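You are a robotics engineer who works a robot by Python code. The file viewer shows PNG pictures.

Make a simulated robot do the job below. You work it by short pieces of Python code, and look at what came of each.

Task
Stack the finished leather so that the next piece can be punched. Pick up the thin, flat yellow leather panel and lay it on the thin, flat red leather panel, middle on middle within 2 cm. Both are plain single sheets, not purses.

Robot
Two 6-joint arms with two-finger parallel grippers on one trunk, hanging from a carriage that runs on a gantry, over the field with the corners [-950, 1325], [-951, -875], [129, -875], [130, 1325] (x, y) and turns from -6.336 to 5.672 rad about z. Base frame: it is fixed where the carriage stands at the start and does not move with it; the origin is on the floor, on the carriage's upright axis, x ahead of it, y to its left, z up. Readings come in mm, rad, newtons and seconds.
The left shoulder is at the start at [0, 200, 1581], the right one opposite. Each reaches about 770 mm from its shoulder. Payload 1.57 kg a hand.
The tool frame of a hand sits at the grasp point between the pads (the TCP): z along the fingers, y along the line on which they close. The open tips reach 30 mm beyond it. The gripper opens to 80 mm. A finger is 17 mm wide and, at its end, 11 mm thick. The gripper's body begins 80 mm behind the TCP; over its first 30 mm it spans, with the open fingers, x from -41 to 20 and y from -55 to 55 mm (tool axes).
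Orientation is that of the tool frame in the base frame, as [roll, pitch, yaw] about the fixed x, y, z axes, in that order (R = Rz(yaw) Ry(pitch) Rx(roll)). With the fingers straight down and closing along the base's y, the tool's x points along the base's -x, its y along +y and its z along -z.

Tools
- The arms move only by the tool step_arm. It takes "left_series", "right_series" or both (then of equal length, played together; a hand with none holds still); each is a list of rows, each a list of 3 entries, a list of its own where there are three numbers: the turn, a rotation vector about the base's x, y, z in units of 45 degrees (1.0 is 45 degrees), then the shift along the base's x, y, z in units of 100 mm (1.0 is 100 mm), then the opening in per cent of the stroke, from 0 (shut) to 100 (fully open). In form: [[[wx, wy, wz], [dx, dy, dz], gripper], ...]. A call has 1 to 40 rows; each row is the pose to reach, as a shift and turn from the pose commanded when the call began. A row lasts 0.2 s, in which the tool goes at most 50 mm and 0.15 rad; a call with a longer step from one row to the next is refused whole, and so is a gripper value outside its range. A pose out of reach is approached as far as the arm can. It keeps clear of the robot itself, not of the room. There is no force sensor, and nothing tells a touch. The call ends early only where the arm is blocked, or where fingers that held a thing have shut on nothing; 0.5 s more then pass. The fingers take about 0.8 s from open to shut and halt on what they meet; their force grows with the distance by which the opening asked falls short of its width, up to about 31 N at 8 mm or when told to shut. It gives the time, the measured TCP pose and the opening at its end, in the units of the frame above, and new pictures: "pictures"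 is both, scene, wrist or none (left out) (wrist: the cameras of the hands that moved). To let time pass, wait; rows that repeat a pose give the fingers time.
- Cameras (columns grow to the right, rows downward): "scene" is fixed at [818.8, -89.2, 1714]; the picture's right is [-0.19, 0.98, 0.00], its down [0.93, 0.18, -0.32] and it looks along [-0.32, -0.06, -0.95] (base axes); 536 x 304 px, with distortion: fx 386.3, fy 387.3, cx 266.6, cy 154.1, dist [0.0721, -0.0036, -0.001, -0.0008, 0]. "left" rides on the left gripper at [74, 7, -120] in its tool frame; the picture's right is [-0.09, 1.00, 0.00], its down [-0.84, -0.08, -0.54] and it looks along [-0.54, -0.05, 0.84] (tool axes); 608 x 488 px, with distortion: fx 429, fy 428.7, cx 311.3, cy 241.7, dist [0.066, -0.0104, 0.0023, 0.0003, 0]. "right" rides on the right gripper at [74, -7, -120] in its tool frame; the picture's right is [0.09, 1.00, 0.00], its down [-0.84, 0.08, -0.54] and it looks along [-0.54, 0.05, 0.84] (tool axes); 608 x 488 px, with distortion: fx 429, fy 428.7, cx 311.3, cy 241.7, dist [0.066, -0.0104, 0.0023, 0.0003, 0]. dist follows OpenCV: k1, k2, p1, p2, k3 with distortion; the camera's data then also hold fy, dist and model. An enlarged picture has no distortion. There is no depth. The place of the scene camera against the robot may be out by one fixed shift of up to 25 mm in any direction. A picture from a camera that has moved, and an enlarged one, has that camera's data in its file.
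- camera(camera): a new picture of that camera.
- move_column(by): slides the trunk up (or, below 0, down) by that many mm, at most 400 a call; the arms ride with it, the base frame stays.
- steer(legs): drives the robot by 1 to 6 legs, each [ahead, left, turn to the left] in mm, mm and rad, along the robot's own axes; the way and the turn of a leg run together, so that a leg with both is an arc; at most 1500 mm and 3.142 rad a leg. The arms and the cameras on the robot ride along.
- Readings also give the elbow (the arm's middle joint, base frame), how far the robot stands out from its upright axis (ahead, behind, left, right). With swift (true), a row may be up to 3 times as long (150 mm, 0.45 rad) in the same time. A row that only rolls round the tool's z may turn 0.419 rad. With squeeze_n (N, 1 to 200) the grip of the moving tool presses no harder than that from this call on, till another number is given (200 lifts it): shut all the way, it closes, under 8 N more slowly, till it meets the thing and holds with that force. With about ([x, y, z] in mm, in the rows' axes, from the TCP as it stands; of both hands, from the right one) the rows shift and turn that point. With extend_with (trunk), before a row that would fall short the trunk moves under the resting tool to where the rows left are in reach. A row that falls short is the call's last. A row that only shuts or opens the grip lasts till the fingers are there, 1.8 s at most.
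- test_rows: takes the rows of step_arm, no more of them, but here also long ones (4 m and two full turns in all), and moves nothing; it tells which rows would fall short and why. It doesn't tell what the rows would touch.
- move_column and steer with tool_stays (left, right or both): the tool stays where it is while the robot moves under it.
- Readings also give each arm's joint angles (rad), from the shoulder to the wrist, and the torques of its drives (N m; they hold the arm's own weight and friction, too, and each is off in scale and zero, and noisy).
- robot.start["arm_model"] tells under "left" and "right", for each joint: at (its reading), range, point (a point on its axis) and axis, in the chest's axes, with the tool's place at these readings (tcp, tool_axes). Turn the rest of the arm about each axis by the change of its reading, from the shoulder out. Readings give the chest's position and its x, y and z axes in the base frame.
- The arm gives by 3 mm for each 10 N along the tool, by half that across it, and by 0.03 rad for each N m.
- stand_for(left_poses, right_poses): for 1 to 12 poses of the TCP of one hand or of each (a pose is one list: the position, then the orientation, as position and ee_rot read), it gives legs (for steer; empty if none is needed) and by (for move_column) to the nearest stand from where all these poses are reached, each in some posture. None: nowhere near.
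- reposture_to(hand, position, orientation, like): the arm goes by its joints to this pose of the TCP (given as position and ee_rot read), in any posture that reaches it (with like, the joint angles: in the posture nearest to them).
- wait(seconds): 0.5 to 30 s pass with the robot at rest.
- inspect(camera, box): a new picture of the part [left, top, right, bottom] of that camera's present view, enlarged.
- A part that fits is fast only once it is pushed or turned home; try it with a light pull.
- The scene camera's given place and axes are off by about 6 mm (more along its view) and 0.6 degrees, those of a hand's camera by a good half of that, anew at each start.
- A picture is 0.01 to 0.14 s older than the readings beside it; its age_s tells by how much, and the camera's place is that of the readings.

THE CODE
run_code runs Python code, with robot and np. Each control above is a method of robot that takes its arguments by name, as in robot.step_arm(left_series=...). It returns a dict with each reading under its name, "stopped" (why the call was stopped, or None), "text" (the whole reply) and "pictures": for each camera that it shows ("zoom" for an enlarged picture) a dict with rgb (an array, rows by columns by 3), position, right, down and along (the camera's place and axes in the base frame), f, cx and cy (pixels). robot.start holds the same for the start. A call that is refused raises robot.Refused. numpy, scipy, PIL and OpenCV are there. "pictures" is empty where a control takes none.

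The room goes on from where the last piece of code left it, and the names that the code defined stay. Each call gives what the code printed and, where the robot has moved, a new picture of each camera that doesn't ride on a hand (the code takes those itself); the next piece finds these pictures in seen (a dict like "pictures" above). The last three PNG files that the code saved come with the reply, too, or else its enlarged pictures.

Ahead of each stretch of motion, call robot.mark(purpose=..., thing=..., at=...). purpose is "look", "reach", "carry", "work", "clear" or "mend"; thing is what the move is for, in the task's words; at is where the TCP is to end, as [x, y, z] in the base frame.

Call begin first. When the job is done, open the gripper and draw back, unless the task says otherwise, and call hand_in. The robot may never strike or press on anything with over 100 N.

Request:
begin()

```text
The code runs in /workdir/runs/start0.
time: 0.0
left_position: [228.7, 199.3, 892.6]
left_ee_rot: [3.14, 0.0, 3.141]
left_opening: 80.2
left_joint angles: [0.0, 0.075, 0.0, 0.881, 0.0, -0.956, 0.0]
left_joint torques: [-0.4, 5.15, 0.09, 3.24, 0.01, -0.01, 0.01]
left_elbow: [58.7, 201.0, 1280.4]
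right_position: [221.7, -162.9, 894.2]
right_ee_rot: [3.14, 0.001, -3.14]
right_opening: 79.8
right_joint angles: [-0.164, 0.058, 0.0, 0.906, 0.0, -0.96, 0.164]
right_joint torques: [-0.04, 3.39, 0.11, 3.42, -0.03, -0.02, -0.03]
right_elbow: [49.7, -191.2, 1279.7]
trunk travel left (down, up): [-580.0, 56.0]
robot x, y, heading: [1.0, 0.4, -0.001]
stands out: [293.0, 94.0, 263.0, 272.0]
chest position: [0.2, 0.0, 1581.3]
chest axes: [[1.0, 0.0, 0.0], [0.0, 1.0, 0.0], [0.0, 0.0, 1.0]]
at 0 s; pictures: scene
```

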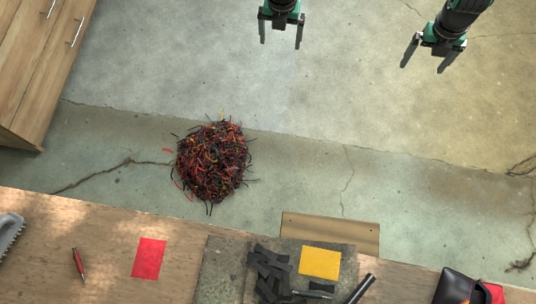

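```python
from PIL import Image
print(robot.start.keys())
print(robot.start['text'])
print(robot.start['arm_model'])
p=robot.start['pictures']['scene']
print({k:v for k,v in p.items() if k!='rgb'})
Image.fromarray(p['rgb']).resize((1608,912),Image.LANCZOS).save('s.png')
z1=robot.inspect(camera='scene',box=[260,200,400,304])
z2=robot.inspect(camera='scene',box=[90,210,220,304])
Image.fromarray(z1['pictures']['zoom']['rgb']).save('z1.png')
Image.fromarray(z2['pictures']['zoom']['rgb']).save('z2.png')
for z in (z1,z2): print({k:v for k,v in z['pictures']['zoom'].items() if k!='rgb'}, z['pictures']['zoom']['rgb'].shape)
```

```text
dict_keys(['stopped', 'text', 'time', 'left_position', 'left_ee_rot', 'left_opening', 'left_joint angles', 'left_joint torques', 'left_elbow', 'right_position', 'right_ee_rot', 'right_opening', 'right_joint angles', 'right_joint torques', 'right_elbow', 'trunk travel left (down, up)', 'robot x, y, heading', 'stands out', 'chest position', 'chest axes', 'pictures', 'arm_model'])
time: 0.0
left_position: [228.7, 199.3, 892.6]
left_ee_rot: [3.14, 0.0, 3.141]
left_opening: 80.2
left_joint angles: [0.0, 0.075, 0.0, 0.881, 0.0, -0.956, 0.0]
left_joint torques: [-0.4, 5.15, 0.09, 3.24, 0.01, -0.01, 0.01]
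left_elbow: [58.7, 201.0, 1280.4]
right_position: [221.7, -162.9, 894.2]
right_ee_rot: [3.14, 0.001, -3.14]
right_opening: 79.8
right_joint angles: [-0.164, 0.058, 0.0, 0.906, 0.0, -0.96, 0.164]
right_joint torques: [-0.04, 3.39, 0.11, 3.42, -0.03, -0.02, -0.03]
right_elbow: [49.7, -191.2, 1279.7]
trunk travel left (down, up): [-580.0, 56.0]
robot x, y, heading: [1.0, 0.4, -0.001]
stands out: [293.0, 94.0, 263.0, 272.0]
chest position: [0.2, 0.0, 1581.3]
chest axes: [[1.0, 0.0, 0.0], [0.0, 1.0, 0.0], [0.0, 0.0, 1.0]]
{'left': {'at': [0.00052, 0.07557, 0.0, 0.88122, 0.00035, -0.95627, -0.00052], 'range': [[-1.8675, 1.8675], [-1.15192, 2.16421], [0.0, 0.0], [0.03491, 2.56563], [-2.86234, 2.86234], [-0.95993, 2.00713], [-3.00197, 3.00197]], 'point': [[0.0, 199.6, 95.2], [0.0, 199.6, 0.0], [6.9, 199.6, -90.6], [56.2, 199.6, -299.5], [98.4, 199.6, -370.2], [229.1, 199.7, -462.3], [229.1, 199.7, -532.3]], 'axis': [[0.0, 0.0, 1.0], [0.0005, -1.0, 0.0], [0.0, 0.0, 0.0], [0.0005, -1.0, 0.0], [-0.8173, -0.0004, 0.5762], [0.0007, -1.0, 0.0003], [-0.0004, 0.0003, 1.0]], 'slides': [False, False, False, False, False, False, False], 'tcp': [229.2, 199.6, -687.3], 'tool_axes': [[-1.0, -0.0002, -0.0004], [-0.0002, 1.0, -0.0003], [0.0004, -0.0003, -1.0]]}, 'right': {'at': [-0.16441, 0.05725, 0.0, 0.9053, 0.00052, -0.95993, 0.16424], 'range': [[-1.8675, 1.8675], [-1.15192, 2.16421], [0.0, 0.0], [0.03491, 2.56563], [-2.86234, 2.86234], [-0.95993, 2.00713], [-3.00197, 3.00197]], 'point': [[0.0, -199.6, 95.2], [0.0, -199.6, 0.0], [5.1, -198.7, -90.7], [50.0, -191.3, -300.5], [92.1, -184.3, -370.9], [221.5, -162.8, -462.2], [221.7, -162.8, -532.2]], 'axis': [[0.0, 0.0, -1.0], [0.1636, -0.9865, 0.0], [0.0, 0.0, 0.0], [0.1636, -0.9865, 0.0], [0.8096, 0.1343, -0.5714], [0.1633, -0.9866, -0.0005],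 [0.0025, 0.0009, -1.0]], 'slides': [False, False, False, False, False, False, False], 'tcp': [222.1, -162.6, -687.2], 'tool_axes': [[-1.0, 0.0002, -0.0025], [0.0002, 1.0, 0.0009], [0.0025, 0.0009, -1.0]]}}
{'position': array([ 818.8,  -89.2, 1714. ]), 'right': array([-0.1918,  0.9814,  0.    ]), 'down': array([ 0.9288,  0.1815, -0.3231]), 'along': array([-0.3171, -0.062 , -0.9464]), 'f': 386.3, 'cx': 266.6, 'cy': 154.1, 'fy': 387.3, 'dist': array([ 0.0721, -0.0036, -0.001 , -0.0008,  0.    ]), 'model': 'radial', 'age_s': 0.031}
{'position': array([ 818.8,  -89.2, 1714. ]), 'right': array([-0.1918,  0.9814,  0.    ]), 'down': array([ 0.9288,  0.1815, -0.3231]), 'along': array([-0.3171, -0.062 , -0.9464]), 'f': 1152.5, 'cx': 80.3, 'cy': -135.8, 'age_s': 0.031} (306, 536, 3)
{'position': array([ 818.8,  -89.2, 1714. ]), 'right': array([-0.1918,  0.9814,  0.    ]), 'down': array([ 0.9288,  0.1815, -0.3231]), 'along': array([-0.3171, -0.062 , -0.9464]), 'f': 1272.0, 'cx': 629.7, 'cy': -181.1, 'age_s': 0.031} (306, 536, 3)
at 0 s; pictures: s.png, z1.png, z2.png
```

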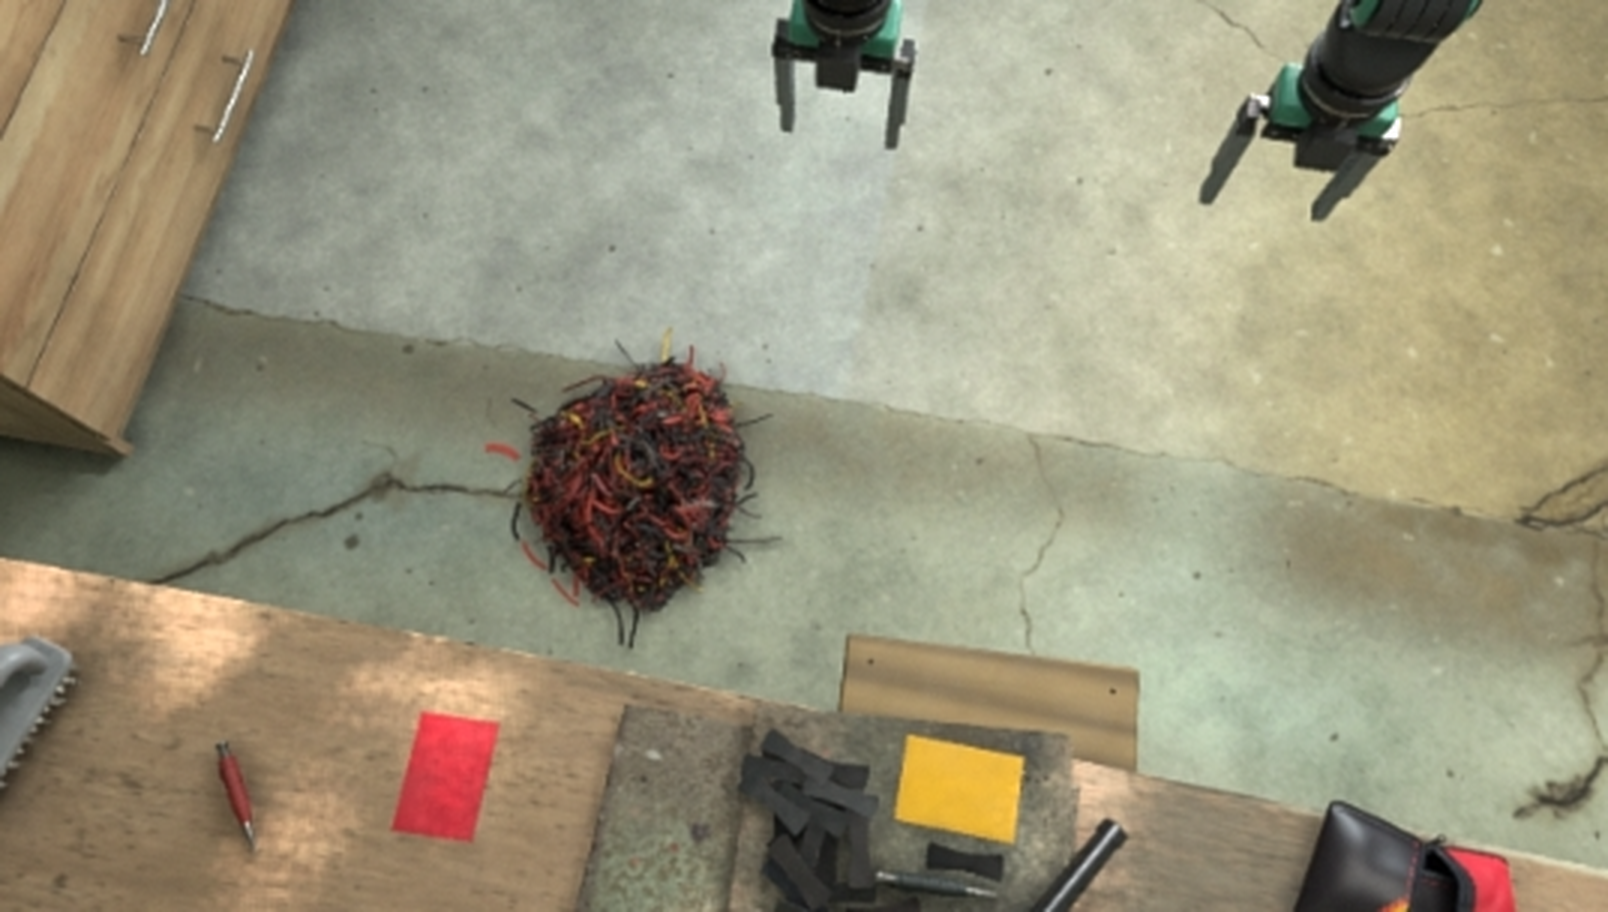

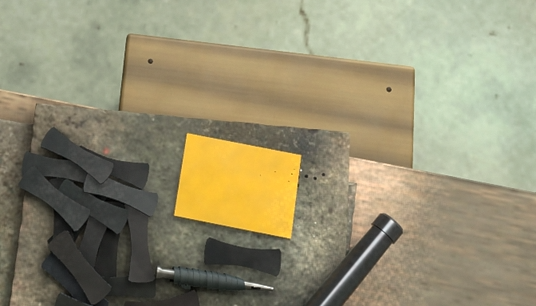

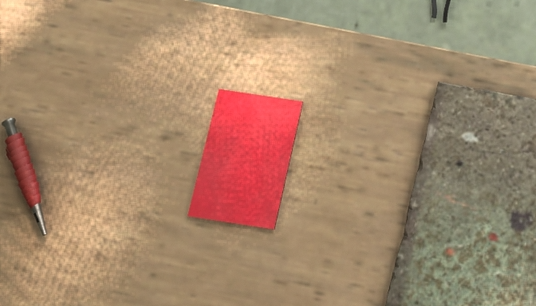

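```python
L0=robot.camera(camera='left')['pictures']['left']
R0=robot.camera(camera='right')['pictures']['right']
Image.fromarray(L0['rgb']).save('l.png');Image.fromarray(R0['rgb']).save('r.png')
for z in (L0,R0): print({k:v for k,v in z.items() if k!='rgb'})
z3=robot.inspect(camera='scene',box=[400,230,536,304])
Image.fromarray(z3['pictures']['zoom']['rgb']).save('z3.png')
```

```text
{'position': array([ 156.1,  207.6, 1016.2]), 'right': array([8.97e-02, 9.96e-01, 5.00e-04]), 'down': array([ 0.8373, -0.0757,  0.5415]), 'along': array([ 0.5393, -0.0482, -0.8407]), 'f': 429.0, 'cx': 311.3, 'cy': 241.7, 'fy': 428.7, 'dist': array([ 0.066 , -0.0104,  0.0023,  0.0003,  0.    ]), 'model': 'radial', 'age_s': 0.022}
{'position': array([ 147.9, -169.9, 1013.4]), 'right': array([-0.0926,  0.9957,  0.0013]), 'down': array([0.8353, 0.077 , 0.5443]), 'along': array([ 0.5419,  0.0515, -0.8389]), 'f': 429.0, 'cx': 311.3, 'cy': 241.7, 'fy': 428.7, 'dist': array([ 0.066 , -0.0104,  0.0023,  0.0003,  0.    ]), 'model': 'radial', 'age_s': 0.043}
at 0 s; pictures: l.png, r.png, z3.png
```

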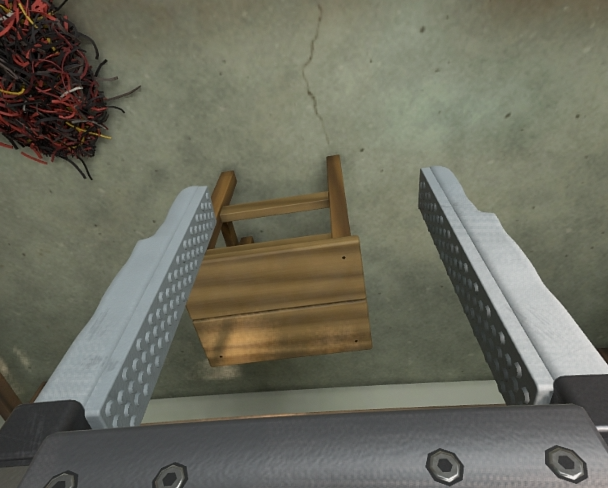

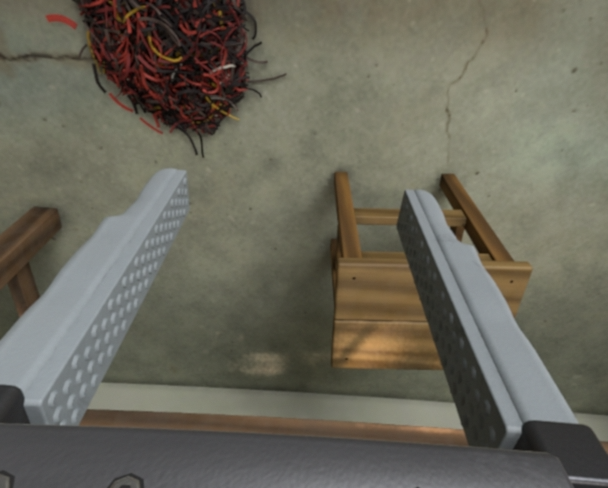

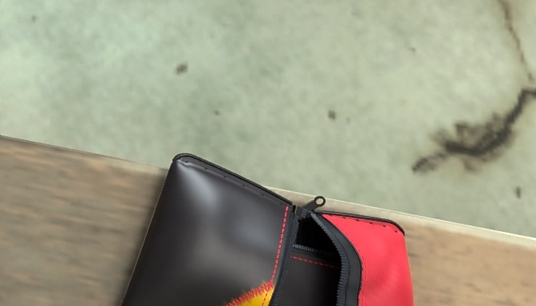

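```python
import cv2
np.set_printoptions(precision=2,suppress=True,linewidth=150)
def ray(p,u,v):
    if 'dist' in p:
        K=np.array([[p['f'],0,p['cx']],[0,p.get('fy',p['f']),p['cy']],[0,0,1.]])
        x,y=cv2.undistortPoints(np.array([[[u,v]]],float),K,np.array(p['dist'],float))[0,0]
    else:
        x,y=(u-p['cx'])/p['f'],(v-p['cy'])/p['f']
    d=p['right']*x+p['down']*y+p['along']
    return d/np.linalg.norm(d)
def onz(p,u,v,z):
    d=ray(p,u,v);return p['position']+d*(z-p['position'][2])/d[2]
def onx(p,u,v,x):
    d=ray(p,u,v);return p['position']+d*(x-p['position'][0])/d[0]
def proj(p,P):
    q=np.asarray(P,float)-p['position'];c=np.array([q@p['right'],q@p['down'],q@p['along']])
    K=np.array([[p['f'],0,p['cx']],[0,p.get('fy',p['f']),p['cy']],[0,0,1.]])
    return cv2.projectPoints(c[None],np.zeros(3),np.zeros(3),K,np.array(p.get('dist',np.zeros(5)),float))[0][0,0]
def tri(obs):
    A=np.zeros((3,3));b=np.zeros(3)
    for p,u,v in obs:
        d=ray(p,u,v);M=np.eye(3)-np.outer(d,d);A+=M;b+=M@p['position']
    X=np.linalg.solve(A,b)
    return X,[np.linalg.norm(np.cross(X-p['position'],ray(p,u,v))) for p,u,v in obs]
S0=robot.start['pictures']['scene'];Z1=z1['pictures']['zoom'];Z2=z2['pictures']['zoom']
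for z in (700,750,800,850,900):
    print(z,'edge',onz(S0,0,186,z),onz(S0,200,226,z),onz(S0,535,289,z))
    print('  Y',[onz(Z1,*c,z)[:2] for c in [(187,133),(301,155),(291,239),(174,215)]])
    print('  R',[onz(Z2,*c,z)[:2] for c in [(219,89),(303,101),(274,229),(189,216)]])
for x in (600,650,700,750):
    print(x,onx(R0,270,418,x),onx(R0,270,435,x),onx(L0,330,411,x))
print(tri([(S0,1112/3,691/3),(L0,344,257),(R0,513,280)]))
print(tri([(S0,871/3,661/3),(R0,354,278)]))
a=robot.inspect(camera='right',box=[170,360,370,470]);Image.fromarray(a['pictures']['zoom']['rgb']).save('z1.png')
b=robot.inspect(camera='left',box=[230,360,430,470]);Image.fromarray(b['pictures']['zoom']['rgb']).save('z2.png')
```

```text
700 edge [ 699.37 -822.23  700.  ] [ 705.45 -287.58  700.  ] [690.65 541.85 700.  ]
  Y [array([701.47, -18.55]), array([700.95,  80.2 ]), array([770.47,  80.96]), array([770.29, -18.31])]
  R [array([ 760.91, -429.19]), array([ 757.19, -361.92]), array([ 853.53, -357.45]), array([ 856.86, -423.59])]
750 edge [ 705.25 -786.09  750.  ] [ 711.04 -277.8   750.  ] [696.97 510.74 750.  ]
  Y [array([707.25, -22.03]), array([706.76,  71.85]), array([772.86,  72.57]), array([772.68, -21.81])]
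  R [array([ 763.76, -412.43]), array([ 760.23, -348.47]), array([ 851.82, -344.22]), array([ 854.98, -407.1 ])]
800 edge [ 711.14 -749.94  800.  ] [ 716.63 -268.01  800.  ] [703.29 479.62 800.  ]
  Y [array([713.04, -25.52]), array([712.57,  63.5 ]), array([775.24,  64.18]), array([775.07, -25.31])]
  R [array([ 766.62, -395.66]), array([ 763.27, -335.02]), array([ 850.11, -330.99]), array([ 853.11, -390.61])]
850 edge [ 717.03 -713.8   850.  ] [ 722.22 -258.23  850.  ] [709.61 448.5  850.  ]
  Y [array([718.82, -29.  ]), array([718.38,  55.14]), array([777.62,  55.78]), array([777.46, -28.8 ])]
  R [array([ 769.47, -378.9 ]), array([ 766.31, -321.58]), array([ 848.39, -317.76]), array([ 851.23, -374.12])]
900 edge [ 722.92 -677.65  900.  ] [ 727.8  -248.45  900.  ] [715.93 417.39 900.  ]
  Y [array([724.61, -32.48]), array([724.19,  46.79]), array([780.  ,  47.39]), array([779.86, -32.3 ])]
  R [array([ 772.33, -362.13]), array([ 769.35, -308.13]), array([ 846.68, -304.54]), array([ 849.35, -357.63])]
600 [ 600.   -175.97  699.16] [ 600.   -174.23  720.2 ] [600.   189.81 694.9 ]
650 [ 650.   -176.65  664.41] [ 650.   -174.71  687.77] [650.   187.81 658.71]
700 [ 700.   -177.32  629.65] [ 700.   -175.19  655.34] [700.   185.8  622.51]
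750 [ 750.   -177.99  594.9 ] [ 750.   -175.67  622.91] [750.   183.8  586.32]
(array([578.68, 221.04, 414.84]), [np.float64(6.257769697326912), np.float64(4.904285775510879), np.float64(2.3607168842078754)])
(array([598.96, -52.02, 420.57]), [np.float64(0.5197224386838738), np.float64(0.519722438683887)])
at 0 s; pictures: z1.png, z2.png
```

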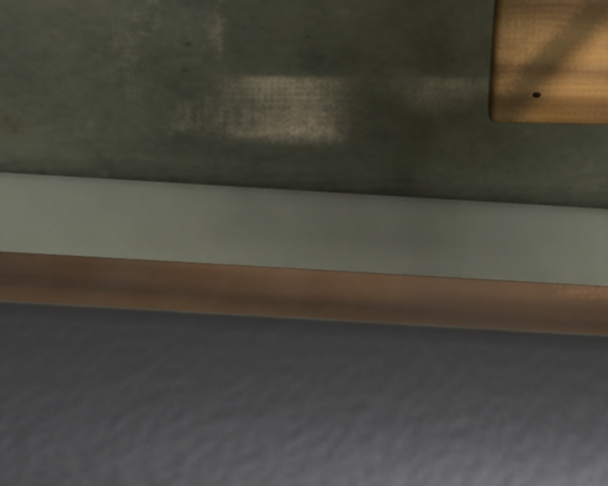

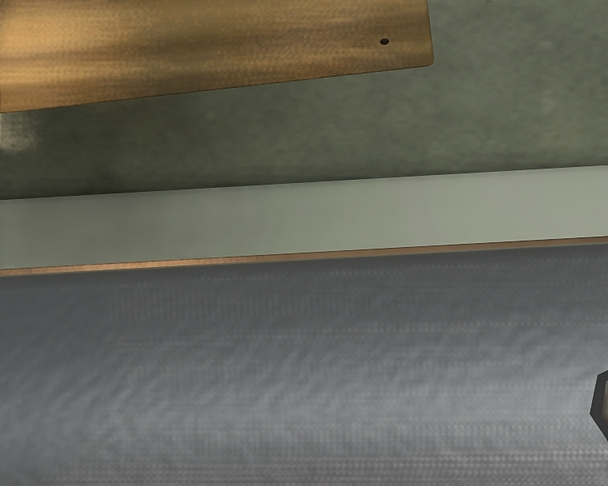

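```python
pi=np.pi
for zb in (660,700,750):
    poses=[[735,30,zb+30+28,pi,0,pi],[735,30,zb+30+150,pi,0,pi],[808,-400,zb+28,pi,0,pi/2],[808,-400,zb+150,pi,0,pi/2]]
    for k in ('right_poses','left_poses'):
        try:
            r=robot.stand_for(**{k:poses});print(zb,k,r['text'])
        except Exception as e: print(e)
print(onz(S0,42,151,0),onz(S0,97,0,0),onz(S0,212,160,50))
```

```text
660 right_poses legs: None
by: None
660 left_poses legs: None
by: None
700 right_poses legs: None
by: None
700 left_poses legs: None
by: None
750 right_poses legs: None
by: None
750 left_poses legs: None
by: None
[  428.07 -1215.78     0.  ] [ -423.66 -1242.41     0.  ] [ 336.22 -435.01   50.  ]
at 0 s; pictures: scene
```

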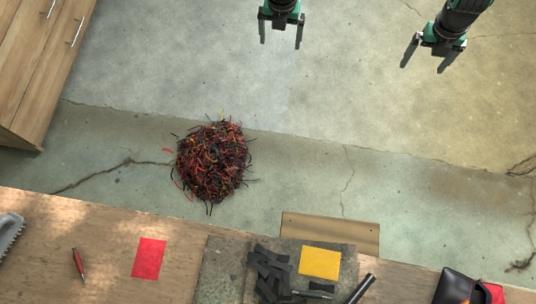

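```python
from scipy.spatial.transform import Rotation as Rot
for zb in (660,700,750):
  for nm,poses in (('Y',[[735,30,zb+30+28,pi,0,pi],[735,30,zb+30+120,pi,0,pi]]),('R',[[808,-400,zb+28,pi,0,pi/2],[808,-400,zb+120,pi,0,pi/2]])):
    for k in ('right_poses','left_poses'):
        try:
            r=robot.stand_for(**{k:poses});print(zb,nm,k,r['text'].replace('\n',' '))
        except Exception as e: print(e)
AM=robot.start['arm_model']
def fk(h,q):
    m=AM[h];R=np.eye(3);t=np.zeros(3);pts=[]
    for i in range(7):
        a=np.array(m['axis'][i]);p=np.array(m['point'][i]);pts.append(R@p+t)
        Ri=Rot.from_rotvec(a*(q[i]-m['at'][i])).as_matrix()
        t=R@(p-Ri@p)+t;R=R@Ri
    return R@np.array(m['tcp'])+t,R@np.array(m['tool_axes']).T,pts
for q2,q4 in [(0.9,0.05),(0.8,0.15),(0.6,0.35),(0.075,0.881)]:
    print(q2,q4,fk('right',[0,q2,0,q4,0,-(q2+q4),0])[0])
for q2,q4 in [(1.3,0.3),(0.8,0.8)]:
    P,R,_=fk('right',[0,q2,0,q4,2.86,(q2+q4),0]);print(P,R[:,2])
```

```text
660 Y right_poses legs: None by: None
660 Y left_poses legs: None by: None
660 R right_poses legs: None by: None
660 R left_poses legs: None by: None
700 Y right_poses legs: None by: None
700 Y left_poses legs: None by: None
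700 R right_poses legs: None by: None
700 R left_poses legs: None by: None
750 Y right_poses legs: None by: None
750 Y left_poses legs: None by: None
750 R right_poses legs: None by: None
750 R left_poses legs: None by: None
0.9 0.05 [ 429.87 -199.56 -551.  ]
0.8 0.15 [ 412.4  -199.56 -575.95]
0.6 0.35 [ 370.44 -199.55 -620.01]
0.075 0.881 [ 228.82 -199.54 -687.39]
[ 536.46 -262.12 -291.52] [-0.   -0.28 -0.96]
[ 476.22 -262.12 -429.75] [-0.   -0.28 -0.96]
at 0 s; pictures: scene
```

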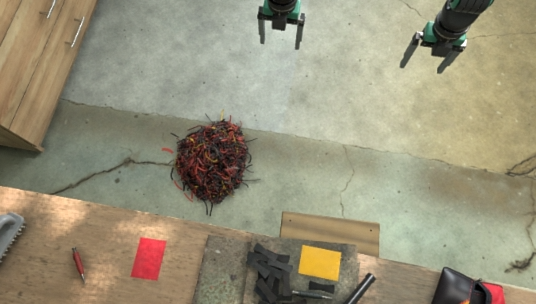

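```python
from PIL import ImageDraw
def show(p,name,pts=(),s=2):
    im=Image.fromarray(p['rgb']);im=im.resize((im.width*s,im.height*s),Image.LANCZOS);d=ImageDraw.Draw(im)
    for P in pts:
        u,v=(proj(p,P)+0.5)*s-0.5;d.ellipse([u-2,v-2,u+2,v+2],fill=(0,255,255))
    im.save(name)
ZG={}
for h,box in (('right',[240,0,330,60]),('left',[390,20,480,80])):
    z=robot.inspect(camera='scene',box=box)['pictures']['zoom'];ZG[h]=z
    T=np.array(robot.start[h+'_position'])
    pts=[T+np.array([8.5,sy*y,-30]) for sy in(-1,1) for y in (40,51)]
    print(h,[proj(z,P)*2 for P in pts],z['f'])
    show(z,h+'.png',pts)
```

```text
right [array([349.69, 402.53]), array([306.04, 395.26]), array([668.96, 455.65]), array([713.11, 463.  ])] 2018.8
left [array([285.62, 457.31]), array([240.57, 449.8 ]), array([615.11, 512.28]), array([660.68, 519.88])] 1989.2
at 0 s; pictures: right.png, left.png
```

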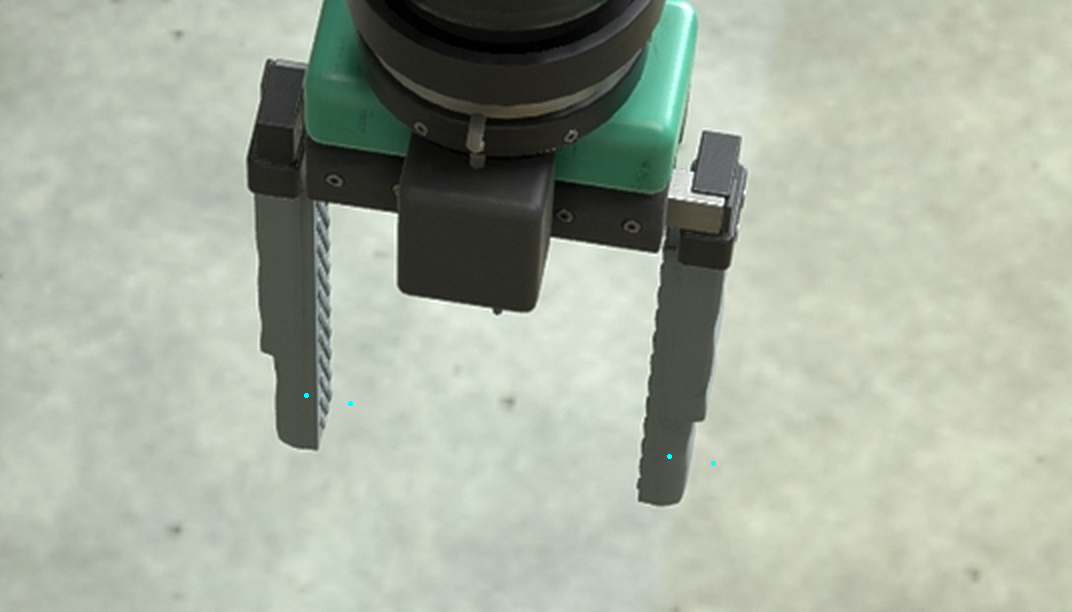

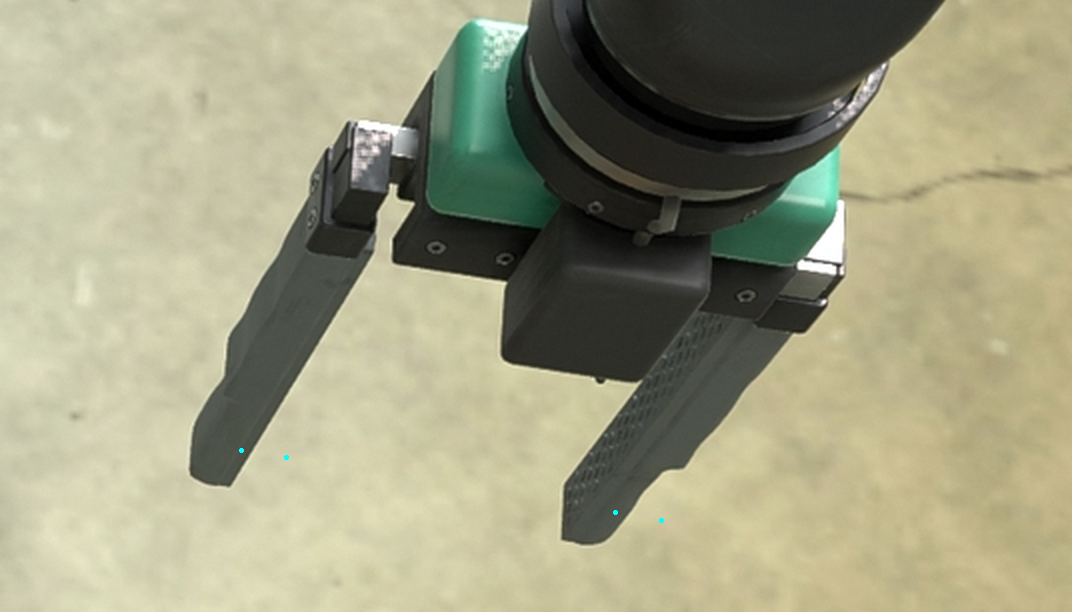

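```python
from scipy.optimize import least_squares
obs=[]
for h,uv in (('right',[(318,450),(638,502)]),('left',[(231,487),(562,541)])):
    T=np.array(robot.start[h+'_position'])
    for sy,(u,v) in zip((-1,1),uv): obs.append((ZG[h],T+np.array([8.5,sy*40,-30]),np.array([u,v])/2-0.25))
def sh(p,d): q=dict(p);q['position']=p['position']+d;return q
r=least_squares(lambda d:np.concatenate([proj(sh(p,d),P)-uv for p,P,uv in obs]),np.zeros(3));dS=r.x;print(dS,r.fun)
print(tri([(sh(Z1,dS),388.5,89),(L0,344,257),(R0,513,280)]))
print(tri([(sh(Z1,dS),150,61),(R0,354,278)]))
for z in (660,700,750):
    print(z,onz(sh(Z1,dS),238,185,z+30),onz(sh(Z2,dS),246,158,z),onz(sh(S0,dS),200,226,z))
def pose(P,yaw,lean,ldir=0):
    R=Rot.from_rotvec(lean*np.array([np.sin(ldir),-np.cos(ldir),0]))*Rot.from_euler('xyz',[pi,0,yaw])
    return [float(x) for x in list(P)+list(R.as_euler('xyz'))]
for lean in (0,0.1,0.2,0.3,0.4,0.5):
  for nm,poses in (('Y',[pose([725,35,760],pi,lean)]),('R',[pose([798,-400,730],pi,lean)])):
    for k in ('right_poses',):
        r=robot.stand_for(**{k:poses});print(lean,nm,k,r['text'].replace('\n',' '))
```

```text
[-1.29  7.06 16.79] [ 1.76 -3.56 -1.19 -3.32  1.5   3.34 -2.05  3.47]
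(array([575.97, 223.67, 418.68]), [np.float64(1.9163089539956832), np.float64(2.2218193158822106), np.float64(3.6213403753085123)])
(array([596.25, -49.11, 423.5 ]), [np.float64(4.031118851108881), np.float64(4.031118851108877)])
660 [732.33  41.2  690.  ] [ 805.44 -403.27  660.  ] [ 697.81 -291.63  660.  ]
700 [735.61  36.46 730.  ] [ 805.89 -391.27  700.  ] [ 702.28 -283.8   700.  ]
750 [739.7   30.53 780.  ] [ 806.46 -376.27  750.  ] [ 707.87 -274.02  750.  ]
0 Y right_poses legs: None by: None
0 R right_poses legs: None by: None
0.1 Y right_poses legs: None by: None
0.1 R right_poses legs: None by: None
0.2 Y right_poses legs: None by: None
0.2 R right_poses legs: None by: None
0.3 Y right_poses legs: None by: None
0.3 R right_poses legs: None by: None
0.4 Y right_poses legs: [[126.3, -225.0, 0.0], [0.0, 0.0, 1.571]] by: -500.0
0.4 R right_poses legs: None by: None
0.5 Y right_poses legs: [[126.3, -75.0, 0.0], [0.0, 0.0, 1.047]] by: -500.0
0.5 R right_poses legs: [[126.3, -375.0, 0.0], [0.0, 0.0, 1.571]] by: -300.0
at 0 s; pictures: scene
```

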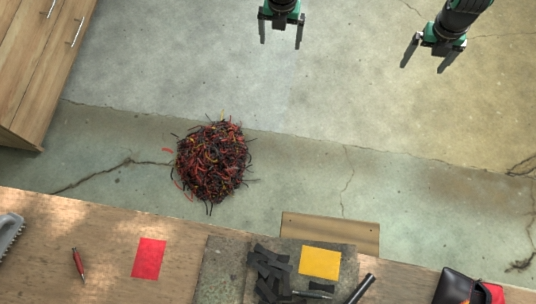

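```python
def leg(st,x,y,h):
    x0,y0,h0=st['robot x, y, heading'];th=h-h0
    d=np.array([[np.cos(h0),np.sin(h0)],[-np.sin(h0),np.cos(h0)]])@np.array([x-x0,y-y0])
    if abs(th)>1e-6:
        s,c=np.sin(th)/th,(1-np.cos(th))/th;d=np.linalg.solve(np.array([[s,-c],[c,s]]),d)
    return [float(d[0]),float(d[1]),float(th)]
lg=leg(robot.start,124,10,-1.45);print(lg)
robot.mark(purpose='reach',thing='yellow leather panel',at=[728,36,760])
st=robot.steer(legs=[lg]);print(st['text'])
L1=robot.camera(camera='left')['pictures']['left'];Image.fromarray(L1['rgb']).save('l.png')
```

```text
[93.63404817147487, 97.06562291356369, -1.449]
time: 3.9
left_position: [351.0, -187.7, 894.7]
left_ee_rot: [-3.14, 0.0, 1.709]
left_opening: 80.2
left_joint angles: [0.0, 0.075, 0.0, 0.881, 0.0, -0.956, 0.0]
left_joint torques: [-0.22, 4.7, -0.01, 3.48, 0.07, 0.01, -0.04]
left_elbow: [324.4, -17.2, 1281.5]
right_position: [-8.4, -231.1, 894.1]
right_ee_rot: [3.139, 0.002, 1.708]
right_opening: 79.8
right_joint angles: [-0.164, 0.058, 0.0, 0.906, 0.0, -0.96, 0.164]
right_joint torques: [-0.27, 3.73, 0.07, 3.24, -0.07, -0.05, 0.02]
right_elbow: [-59.7, -65.6, 1280.5]
trunk travel left (down, up): [-580.0, 56.0]
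robot x, y, heading: [122.9, 11.0, -1.434]
stands out: [293.0, 94.0, 263.0, 272.0]
chest position: [122.2, 12.9, 1580.5]
chest axes: [[0.1378, -0.9905, 0.0], [0.9905, 0.1378, 0.0001], [-0.0001, 0.0, 1.0]]
at 4 s; pictures: scene, l.png
```

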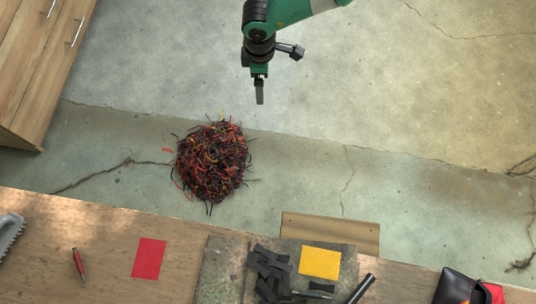

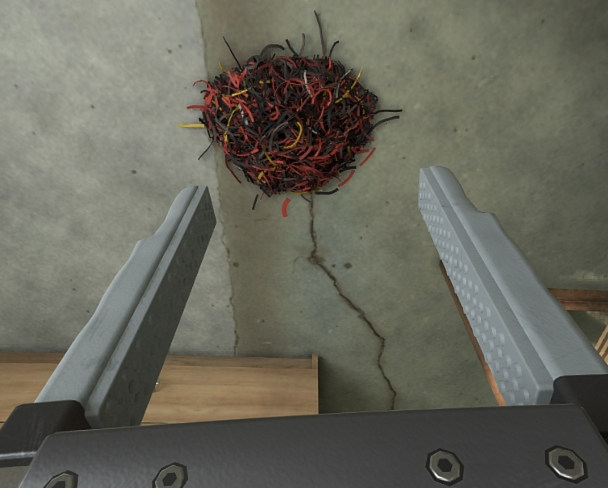

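```python
def cur(st): return np.array(st['left_position'],float),Rot.from_euler('xyz',st['left_ee_rot'])
def ori(lean,b=0): return Rot.from_rotvec([0,0,b])*Rot.from_rotvec([0,-lean,0])*Rot.from_euler('xyz',[pi,0,pi])
def mkrows(P0,R0_,way):
    return [[[float(x) for x in (R*R0_.inv()).as_rotvec()/(pi/4)],[float(x) for x in (np.array(P)-P0)/100],float(np.clip(g/0.8,0,100))] for P,R,g in way]
def ease(n): t=np.arange(1,n+1)/n;return 0.5*t+0.5*(3*t**2-2*t**3)
def shoulder(st): return np.array(st['chest position'])+199.6*np.array(st['chest axes'][1])
P0,Rc=cur(st);Sh=shoulder(st);print(Sh)
r0=np.linalg.norm((P0-Sh)[:2]);b0=np.arctan2(*(P0-Sh)[1::-1])
way=[]
for s in ease(14):
    b=b0*(1-s);r=r0+(310-r0)*s
    way.append(([Sh[0]+r*np.cos(b),Sh[1]+r*np.sin(b),P0[2]+(905-P0[2])*s],ori(0.3*s,b),80-10*s))
rows=mkrows(P0,Rc,way)
print(robot.test_rows(left_series=rows)['text'])
for lean in (0.2,0.3):
  for x,z in [(727,900),(727,930),(727,960),(727,990),(727,1020),(797,980),(797,1020),(797,1060)]:
    print(lean,x,z,robot.test_rows(left_series=mkrows(P0,Rc,way+[([x,40,z],ori(lean),70)]))['text'])
```

```text
[ 319.9    40.4  1580.52]
every row is in reach
0.2 727 900 left hand would fall short: row 15 (row 15: the arm is stretched; short by 63.0 mm and 0.07 rad; no clear posture reaches the last pose from here; with extend_with the robot looks for a place from which the rows are in reach)
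0.2 727 930 left hand would fall short: row 15 (row 15: the arm is stretched; short by 42.0 mm and 0.052 rad; no clear posture reaches the last pose from here; with extend_with the robot looks for a place from which the rows are in reach)
0.2 727 960 every row is in reach
0.2 727 990 left hand would fall short: row 15 (row 15: joint 5 at its end (1 is at the shoulder); short by 33.0 mm and 0.035 rad; another posture of the arm reaches the last pose; with extend_with the robot looks for a place from which the rows are in reach)
0.2 727 1020 left hand would fall short: row 15 (row 15: joint 5 at its end (1 is at the shoulder); short by 76.0 mm and 0.07 rad; the last pose is in reach with the trunk moved by 50.0 mm; with extend_with the robot looks for a place from which the rows are in reach)
0.2 797 980 left hand would fall short: row 15 (row 15: the arm is stretched; short by 80.0 mm and 0.052 rad; no clear posture reaches the last pose from here; with extend_with the robot looks for a place from which the rows are in reach)
0.2 797 1020 left hand would fall short: row 15 (row 15: the arm is stretched; short by 23.0 mm and 0.017 rad; no clear posture reaches the last pose from here; with extend_with the robot looks for a place from which the rows are in reach)
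0.2 797 1060 left hand would fall short: row 15 (row 15: joint 5 at its end (1 is at the shoulder); short by 131.0 mm and 0.07 rad; no clear posture reaches the last pose from here; it does with the tool turned by [0.0, -0.524, 0.0] rad about the base axes; with extend_with the robot looks for a place from which the rows are in reach)
0.3 727 900 left hand would fall short: row 15 (row 15: the arm is stretched; short by 58.0 mm and 0.0 rad; the last pose is in reach with the trunk moved by -50.0 mm; with extend_with the robot looks for a place from which the rows are in reach)
0.3 727 930 left hand would fall short: row 15 (row 15: the arm is stretched; short by 31.0 mm and 0.0 rad; the last pose is in reach with the trunk moved by -50.0 mm; with extend_with the robot looks for a place from which the rows are in reach)
0.3 727 960 every row is in reach
0.3 727 990 left hand would fall short: row 15 (row 15: joint 5 at its end (1 is at the shoulder); short by 6.0 mm and 0.0 rad; another posture of the arm reaches the last pose; with extend_with the robot looks for a place from which the rows are in reach)
0.3 727 1020 left hand would fall short: row 15 (row 15: joint 5 at its end (1 is at the shoulder); short by 62.0 mm and 0.0 rad; the last pose is in reach with the trunk moved by 50.0 mm; with extend_with the robot looks for a place from which the rows are in reach)
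0.3 797 980 left hand would fall short: row 15 (row 15: the arm is stretched; short by 65.0 mm and 0.0 rad; the last pose is in reach with the trunk moved by -50.0 mm; with extend_with the robot looks for a place from which the rows are in reach)
0.3 797 1020 every row is in reach
0.3 797 1060 left hand would fall short: row 15 (row 15: joint 5 at its end (1 is at the shoulder); short by 114.0 mm and 0.0 rad; no clear posture reaches the last pose from here; it does with the tool turned by [0.0, -0.262, 0.0] rad about the base axes; with extend_with the robot looks for a place from which the rows are in reach)
at 4 s; pictures: scene
```

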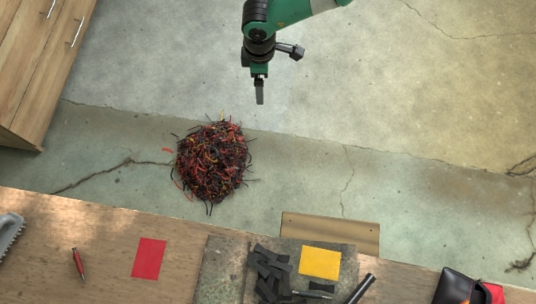

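```python
way=[]
for s in ease(14):
    b=b0*(1-s);r=r0+(320-r0)*s
    way.append(([Sh[0]+r*np.cos(b),Sh[1]+r*np.sin(b),P0[2]+(940-P0[2])*s],ori(0.3*s,b),80-12*s))
rows=mkrows(P0,Rc,way)
t=robot.test_rows(left_series=rows)['text'];print(t)
assert 'every row' in t
st=robot.step_arm(left_series=rows,pictures='wrist');print(st['text'])
CP,CR=np.array(way[-1][0]),way[-1][1]
L2=st['pictures']['left'];show(L2,'l.png')
```

```text
every row is in reach
time: 7.2
left_position: [640.3, 39.8, 938.4]
left_ee_rot: [-3.137, 0.297, -3.141]
left_opening: 69.9
left_joint angles: [1.44, 0.068, 0.0, 1.077, 0.009, -0.848, -0.014]
left_joint torques: [-0.97, 6.2, 0.11, 3.88, -0.05, 0.35, 0.03]
left_elbow: [374.3, 40.2, 1279.9]
right_position: [-8.5, -231.2, 894.1]
right_ee_rot: [3.139, 0.001, 1.708]
right_opening: 79.8
right_joint angles: [-0.164, 0.058, 0.0, 0.904, 0.002, -0.96, 0.164]
right_joint torques: [-0.3, 3.08, 0.12, 3.71, -0.09, 0.02, 0.02]
right_elbow: [-59.7, -65.6, 1280.5]
left joints allow a turn about the tool's z of: [2.967, -2.967]
trunk travel left (down, up): [-580.0, 56.0]
robot x, y, heading: [122.9, 10.9, -1.434]
stands out: [293.0, 94.0, 539.0, 272.0]
chest position: [122.2, 12.8, 1580.5]
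chest axes: [[0.1377, -0.9905, 0.0], [0.9905, 0.1377, 0.0], [0.0, 0.0, 1.0]]
at 7 s; pictures: scene, l.png
```

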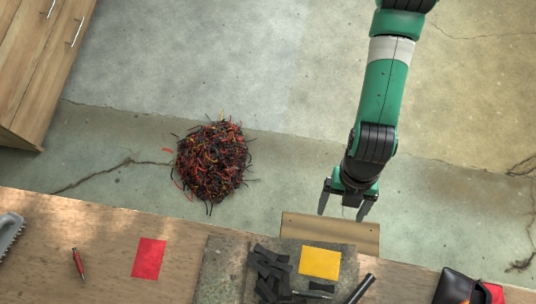

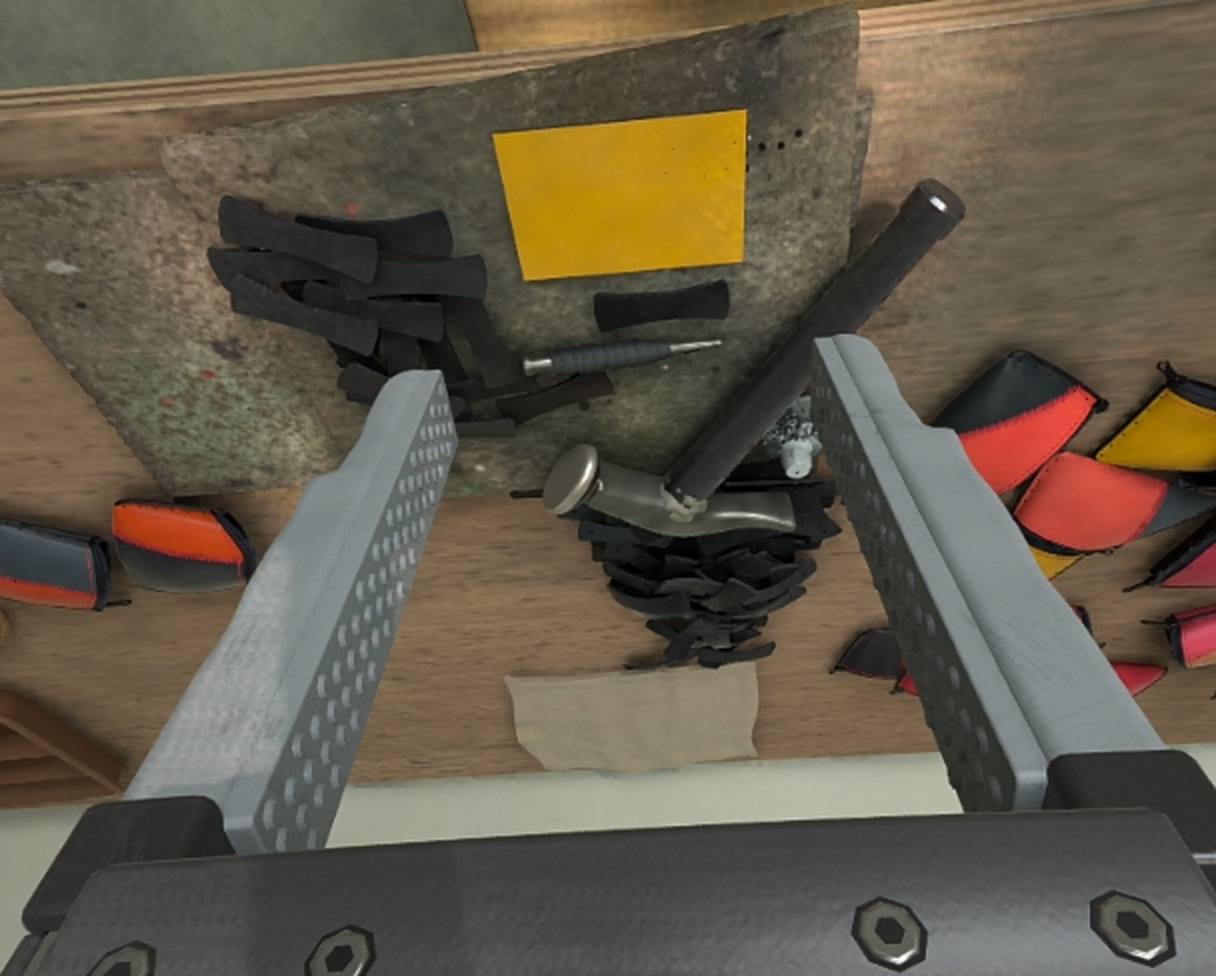

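```python
def mask(p,col):
    hsv=cv2.cvtColor(p['rgb'],cv2.COLOR_RGB2HSV);h,s,v=[hsv[...,i].astype(int) for i in range(3)]
    return (((h>15)&(h<32)&(s>165)&(v>90)) if col=='y' else (((h>168)|(h<5))&(s>140)&(v>90))).astype(np.uint8)
def quad(p,col,seed):
    m=mask(p,col);n,lab=cv2.connectedComponents(m);m=(lab==lab[int(seed[1]),int(seed[0])]).astype(np.uint8)
    c=max(cv2.findContours(m,cv2.RETR_EXTERNAL,cv2.CHAIN_APPROX_NONE)[0],key=len)
    a=cv2.approxPolyDP(c,0.03*cv2.arcLength(c,True),True)[:,0].astype(float);c=c[:,0].astype(float);ce=a.mean(0)
    assert len(a)==4,a
    a=a[np.argsort(np.arctan2(*(a-ce).T[::-1]))];ls=[]
    for i in range(4):
        A,B=a[i],a[(i+1)%4];L=np.linalg.norm(B-A);d=(B-A)/L;nn=np.array([d[1],-d[0]])
        t=(c-A)@d/L;k=(t>.1)&(t<.9)&(abs((c-A)@nn)<4);q=c[k];mu=q.mean(0);n_=np.linalg.svd(q-mu)[2][1]
        if n_@(mu-ce)<0:n_=-n_
        ls.append((n_,n_@mu+0.5))
    return np.array([np.linalg.solve([ls[i-1][0],ls[i][0]],[ls[i-1][1],ls[i][1]]) for i in range(4)])
qZ1=quad(Z1,'y',(238,185));qL2=quad(L2,'y',(310,100));qZ2=quad(Z2,'r',(246,158));print(qZ1,qL2,qZ2)
for d in (dS,0*dS):
    for a,b in zip(qZ1,qL2): print(tri([(sh(Z1,d),*a),(L2,*b)]))
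print({k:v for k,v in L2.items() if k!='rgb'})
P,R=cur(st)
for sy in(-1,1):
    for sx in (-1,1): print(sy,sx,proj(L2,P+R.apply([sx*8.5,sy*35,30]))*2)
a=robot.inspect(camera='left',box=[150,0,450,200])['pictures']['zoom'];show(a,'z1.png')
b=robot.inspect(camera='left',box=[170,140,450,260])['pictures']['zoom'];show(b,'z2.png',[P+R.apply([sx*8.5,sy*35,30]) for sx in(-1,1) for sy in (-1,1)])
c=robot.inspect(camera='scene',box=[300,175,390,235])['pictures']['zoom'];show(sh(c,dS),'z3.png',[P+R.apply([sx*8.5,sy*35,30]) for sx in(-1,1) for sy in (-1,1)])
L2a,L2b,S2c,st2=a,b,c,st
```

```text
[[187.56 134.2 ]
 [299.78 155.85]
 [289.23 236.91]
 [174.58 215.16]] [[244.83  66.42]
 [373.12  53.94]
 [371.26 130.92]
 [261.32 140.13]] [[218.47  88.5 ]
 [302.61 101.35]
 [273.85 229.22]
 [187.12 215.82]]
(array([700.01, -11.29, 710.54]), [np.float64(0.9524863261254631), np.float64(0.9524863261254592)])
(array([699.86,  87.17, 710.81]), [np.float64(0.1615961030740318), np.float64(0.16159610307403843)])
(array([767.64,  86.82, 713.33]), [np.float64(0.08944805337320383), np.float64(0.0894480533731862)])
(array([768.54, -11.09, 711.33]), [np.float64(0.7611686358241668), np.float64(0.7611686358242609)])
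(array([703.38, -15.91, 701.48]), [np.float64(2.2620712167429375), np.float64(2.2620712167428794)])
(array([702.55,  83.22, 704.21]), [np.float64(4.588194904886453), np.float64(4.588194904886449)])
(array([769.77,  82.5 , 709.29]), [np.float64(4.709447903520683), np.float64(4.709447903520666)])
(array([771.46, -15.51, 705.58]), [np.float64(2.826424608563436), np.float64(2.8264246085633458)])
{'position': array([ 535.3,   46.7, 1032.9]), 'right': array([0.09, 1.  , 0.02]), 'down': array([ 0.64, -0.08,  0.76]), 'along': array([ 0.76, -0.05, -0.65]), 'f': 429.0, 'cx': 311.3, 'cy': 241.7, 'fy': 428.7, 'dist': array([ 0.07, -0.01,  0.  ,  0.  ,  0.  ]), 'model': 'radial', 'age_s': 0.042}
-1 -1 [454.53 430.26]
-1 1 [436.51 352.5 ]
1 -1 [805.01 401.04]
1 1 [807.18 319.81]
at 7 s; pictures: z1.png, z2.png, z3.png
```

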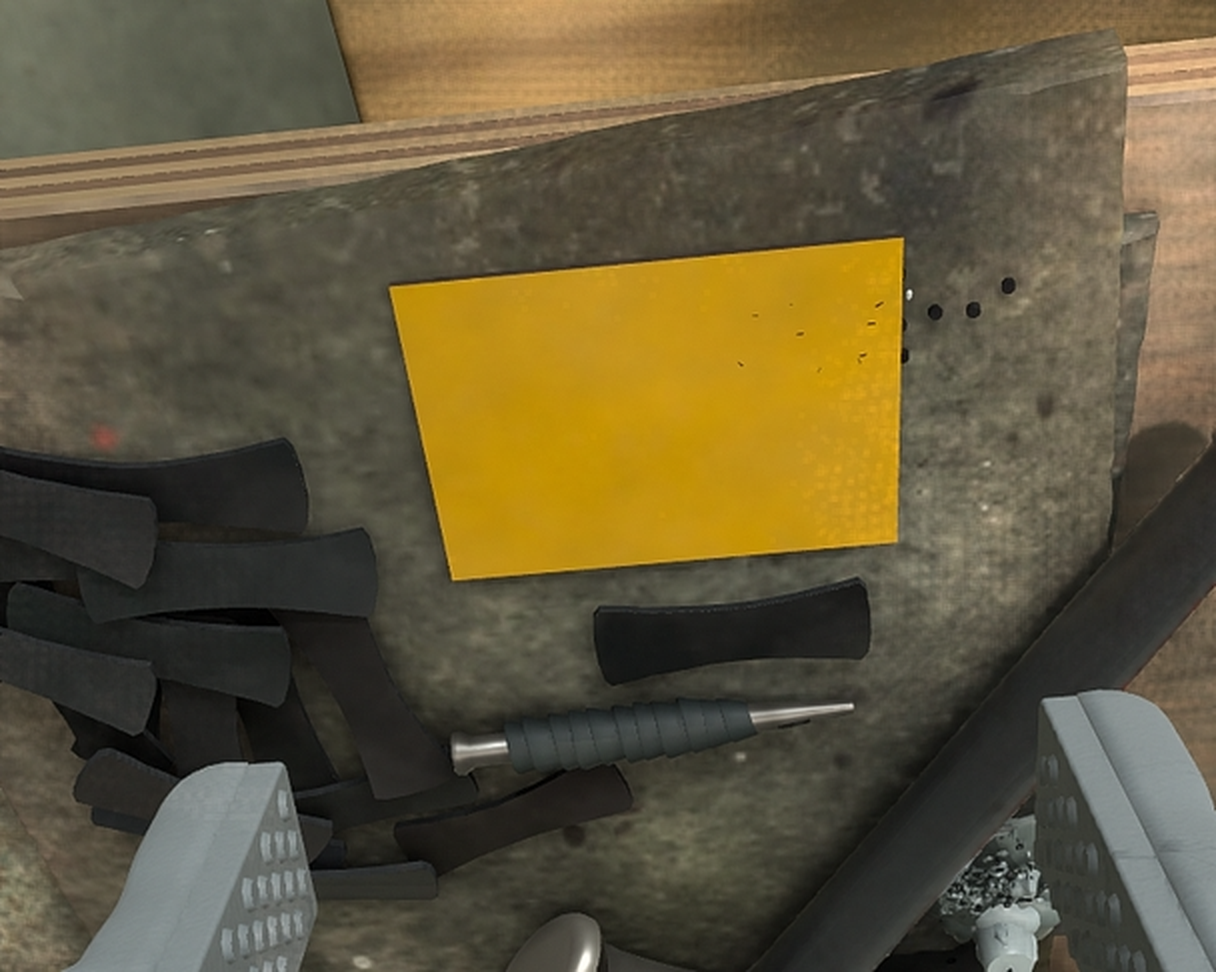

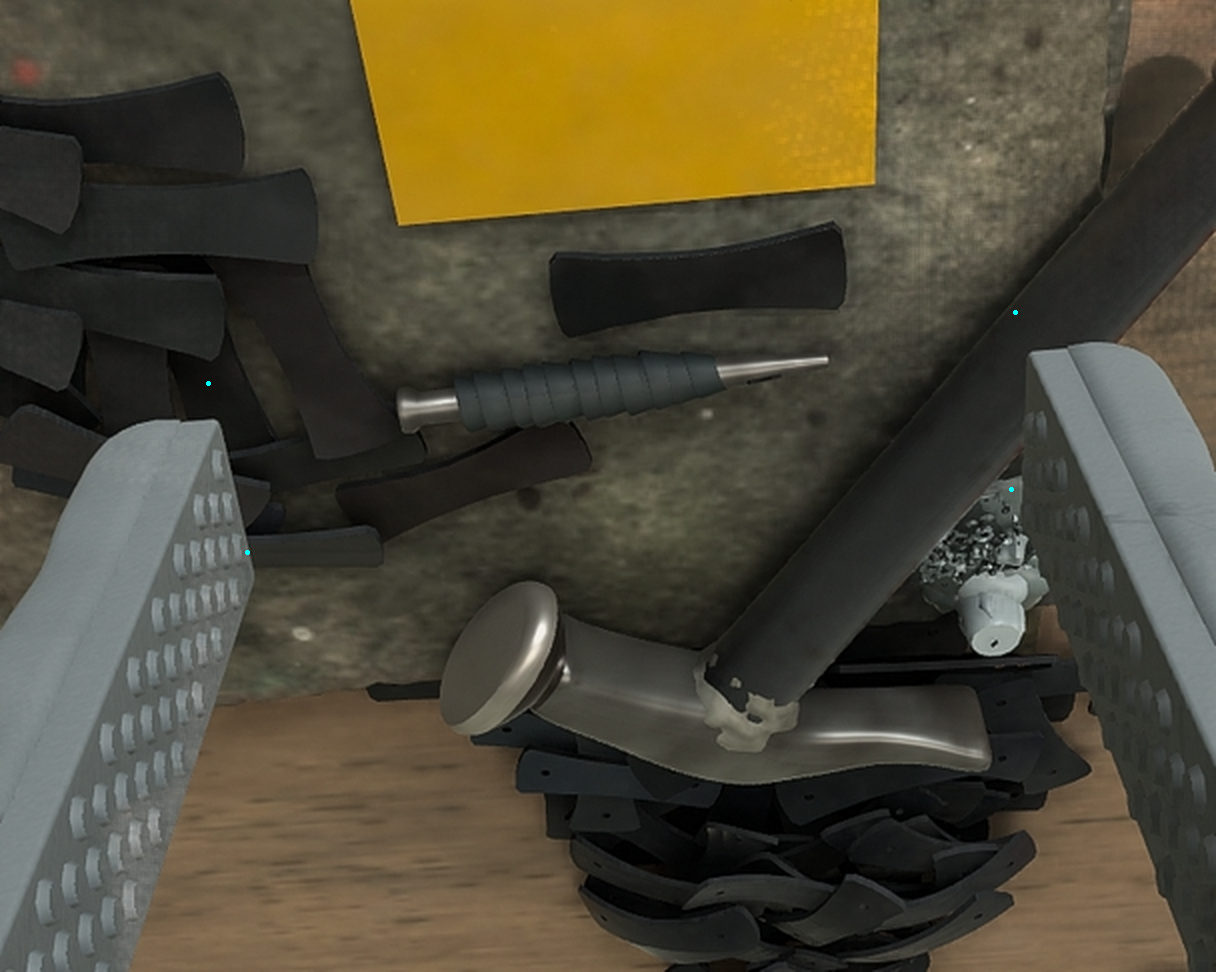

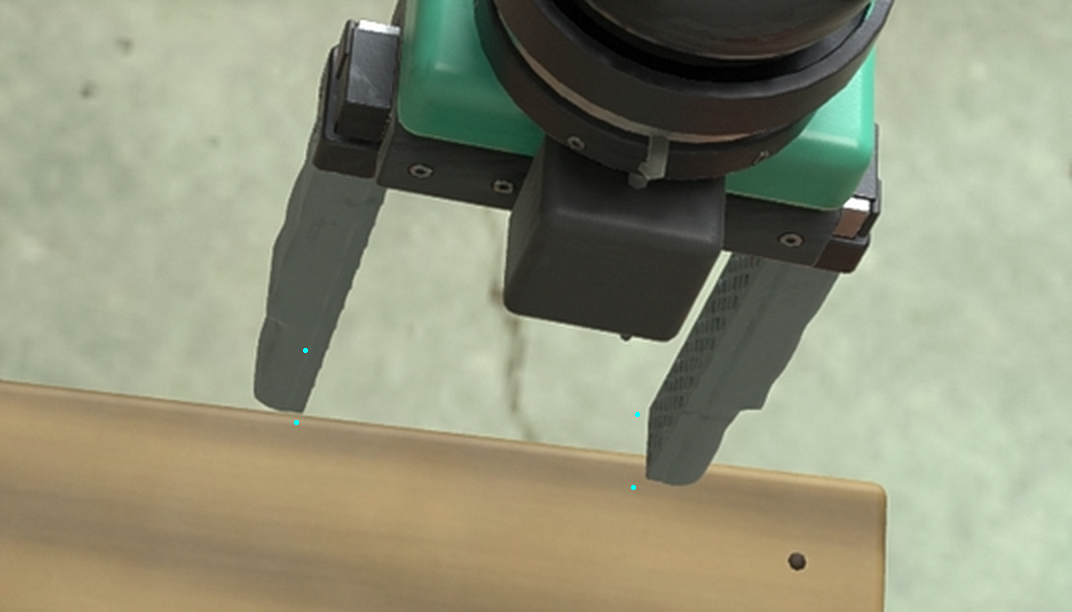

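```python
CG=68.
def go(P,R=None,g=None,n=5,hold=0,test=True,**kw):
    global CP,CR,CG,st
    P=np.array(P,float);R=CR if R is None else R;g=CG if g is None else g
    rv=(R*CR.inv()).as_rotvec()
    way=[(CP+(P-CP)*s,Rot.from_rotvec(rv*s)*CR,CG+(g-CG)*s) for s in ease(n)]
    return play(way+[way[-1]]*hold,test,**kw)
def play(way,test=True,**kw):
    global CP,CR,CG,st
    rows=mkrows(CP,CR,way)
    if test:
        t=robot.test_rows(left_series=rows)['text'];assert 'every row' in t,t
    st=robot.step_arm(left_series=rows,pictures='wrist',**kw)
    CP,CR,CG=np.array(way[-1][0],float),way[-1][1],way[-1][2]
    rep();return st['pictures'].get('left')
def rep():
    for k in ('stopped','time','left_position','left_ee_rot','left_opening','left_joint angles','left_joint torques','chest position','robot x, y, heading'): print(k,st[k])
robot.mark(purpose='reach',thing='yellow leather panel',at=[733,38,741])
L3=go([733,38,974],g=58,n=5);st3=st;show(L3,'l.png')
```

```text
stopped None
time 8.6
left_position [734.0, 34.9, 973.9]
left_ee_rot [-3.138, 0.297, -3.141]
left_opening 58.1
left_joint angles [1.428, 0.384, 0.0, 0.78, 0.002, -0.866, 0.003]
left_joint torques [-0.77, 9.66, 0.15, 4.22, -0.04, 0.27, 0.02]
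chest position [122.2, 12.8, 1580.5]
robot x, y, heading [122.9, 10.9, -1.434]
at 9 s; pictures: scene, l.png
```

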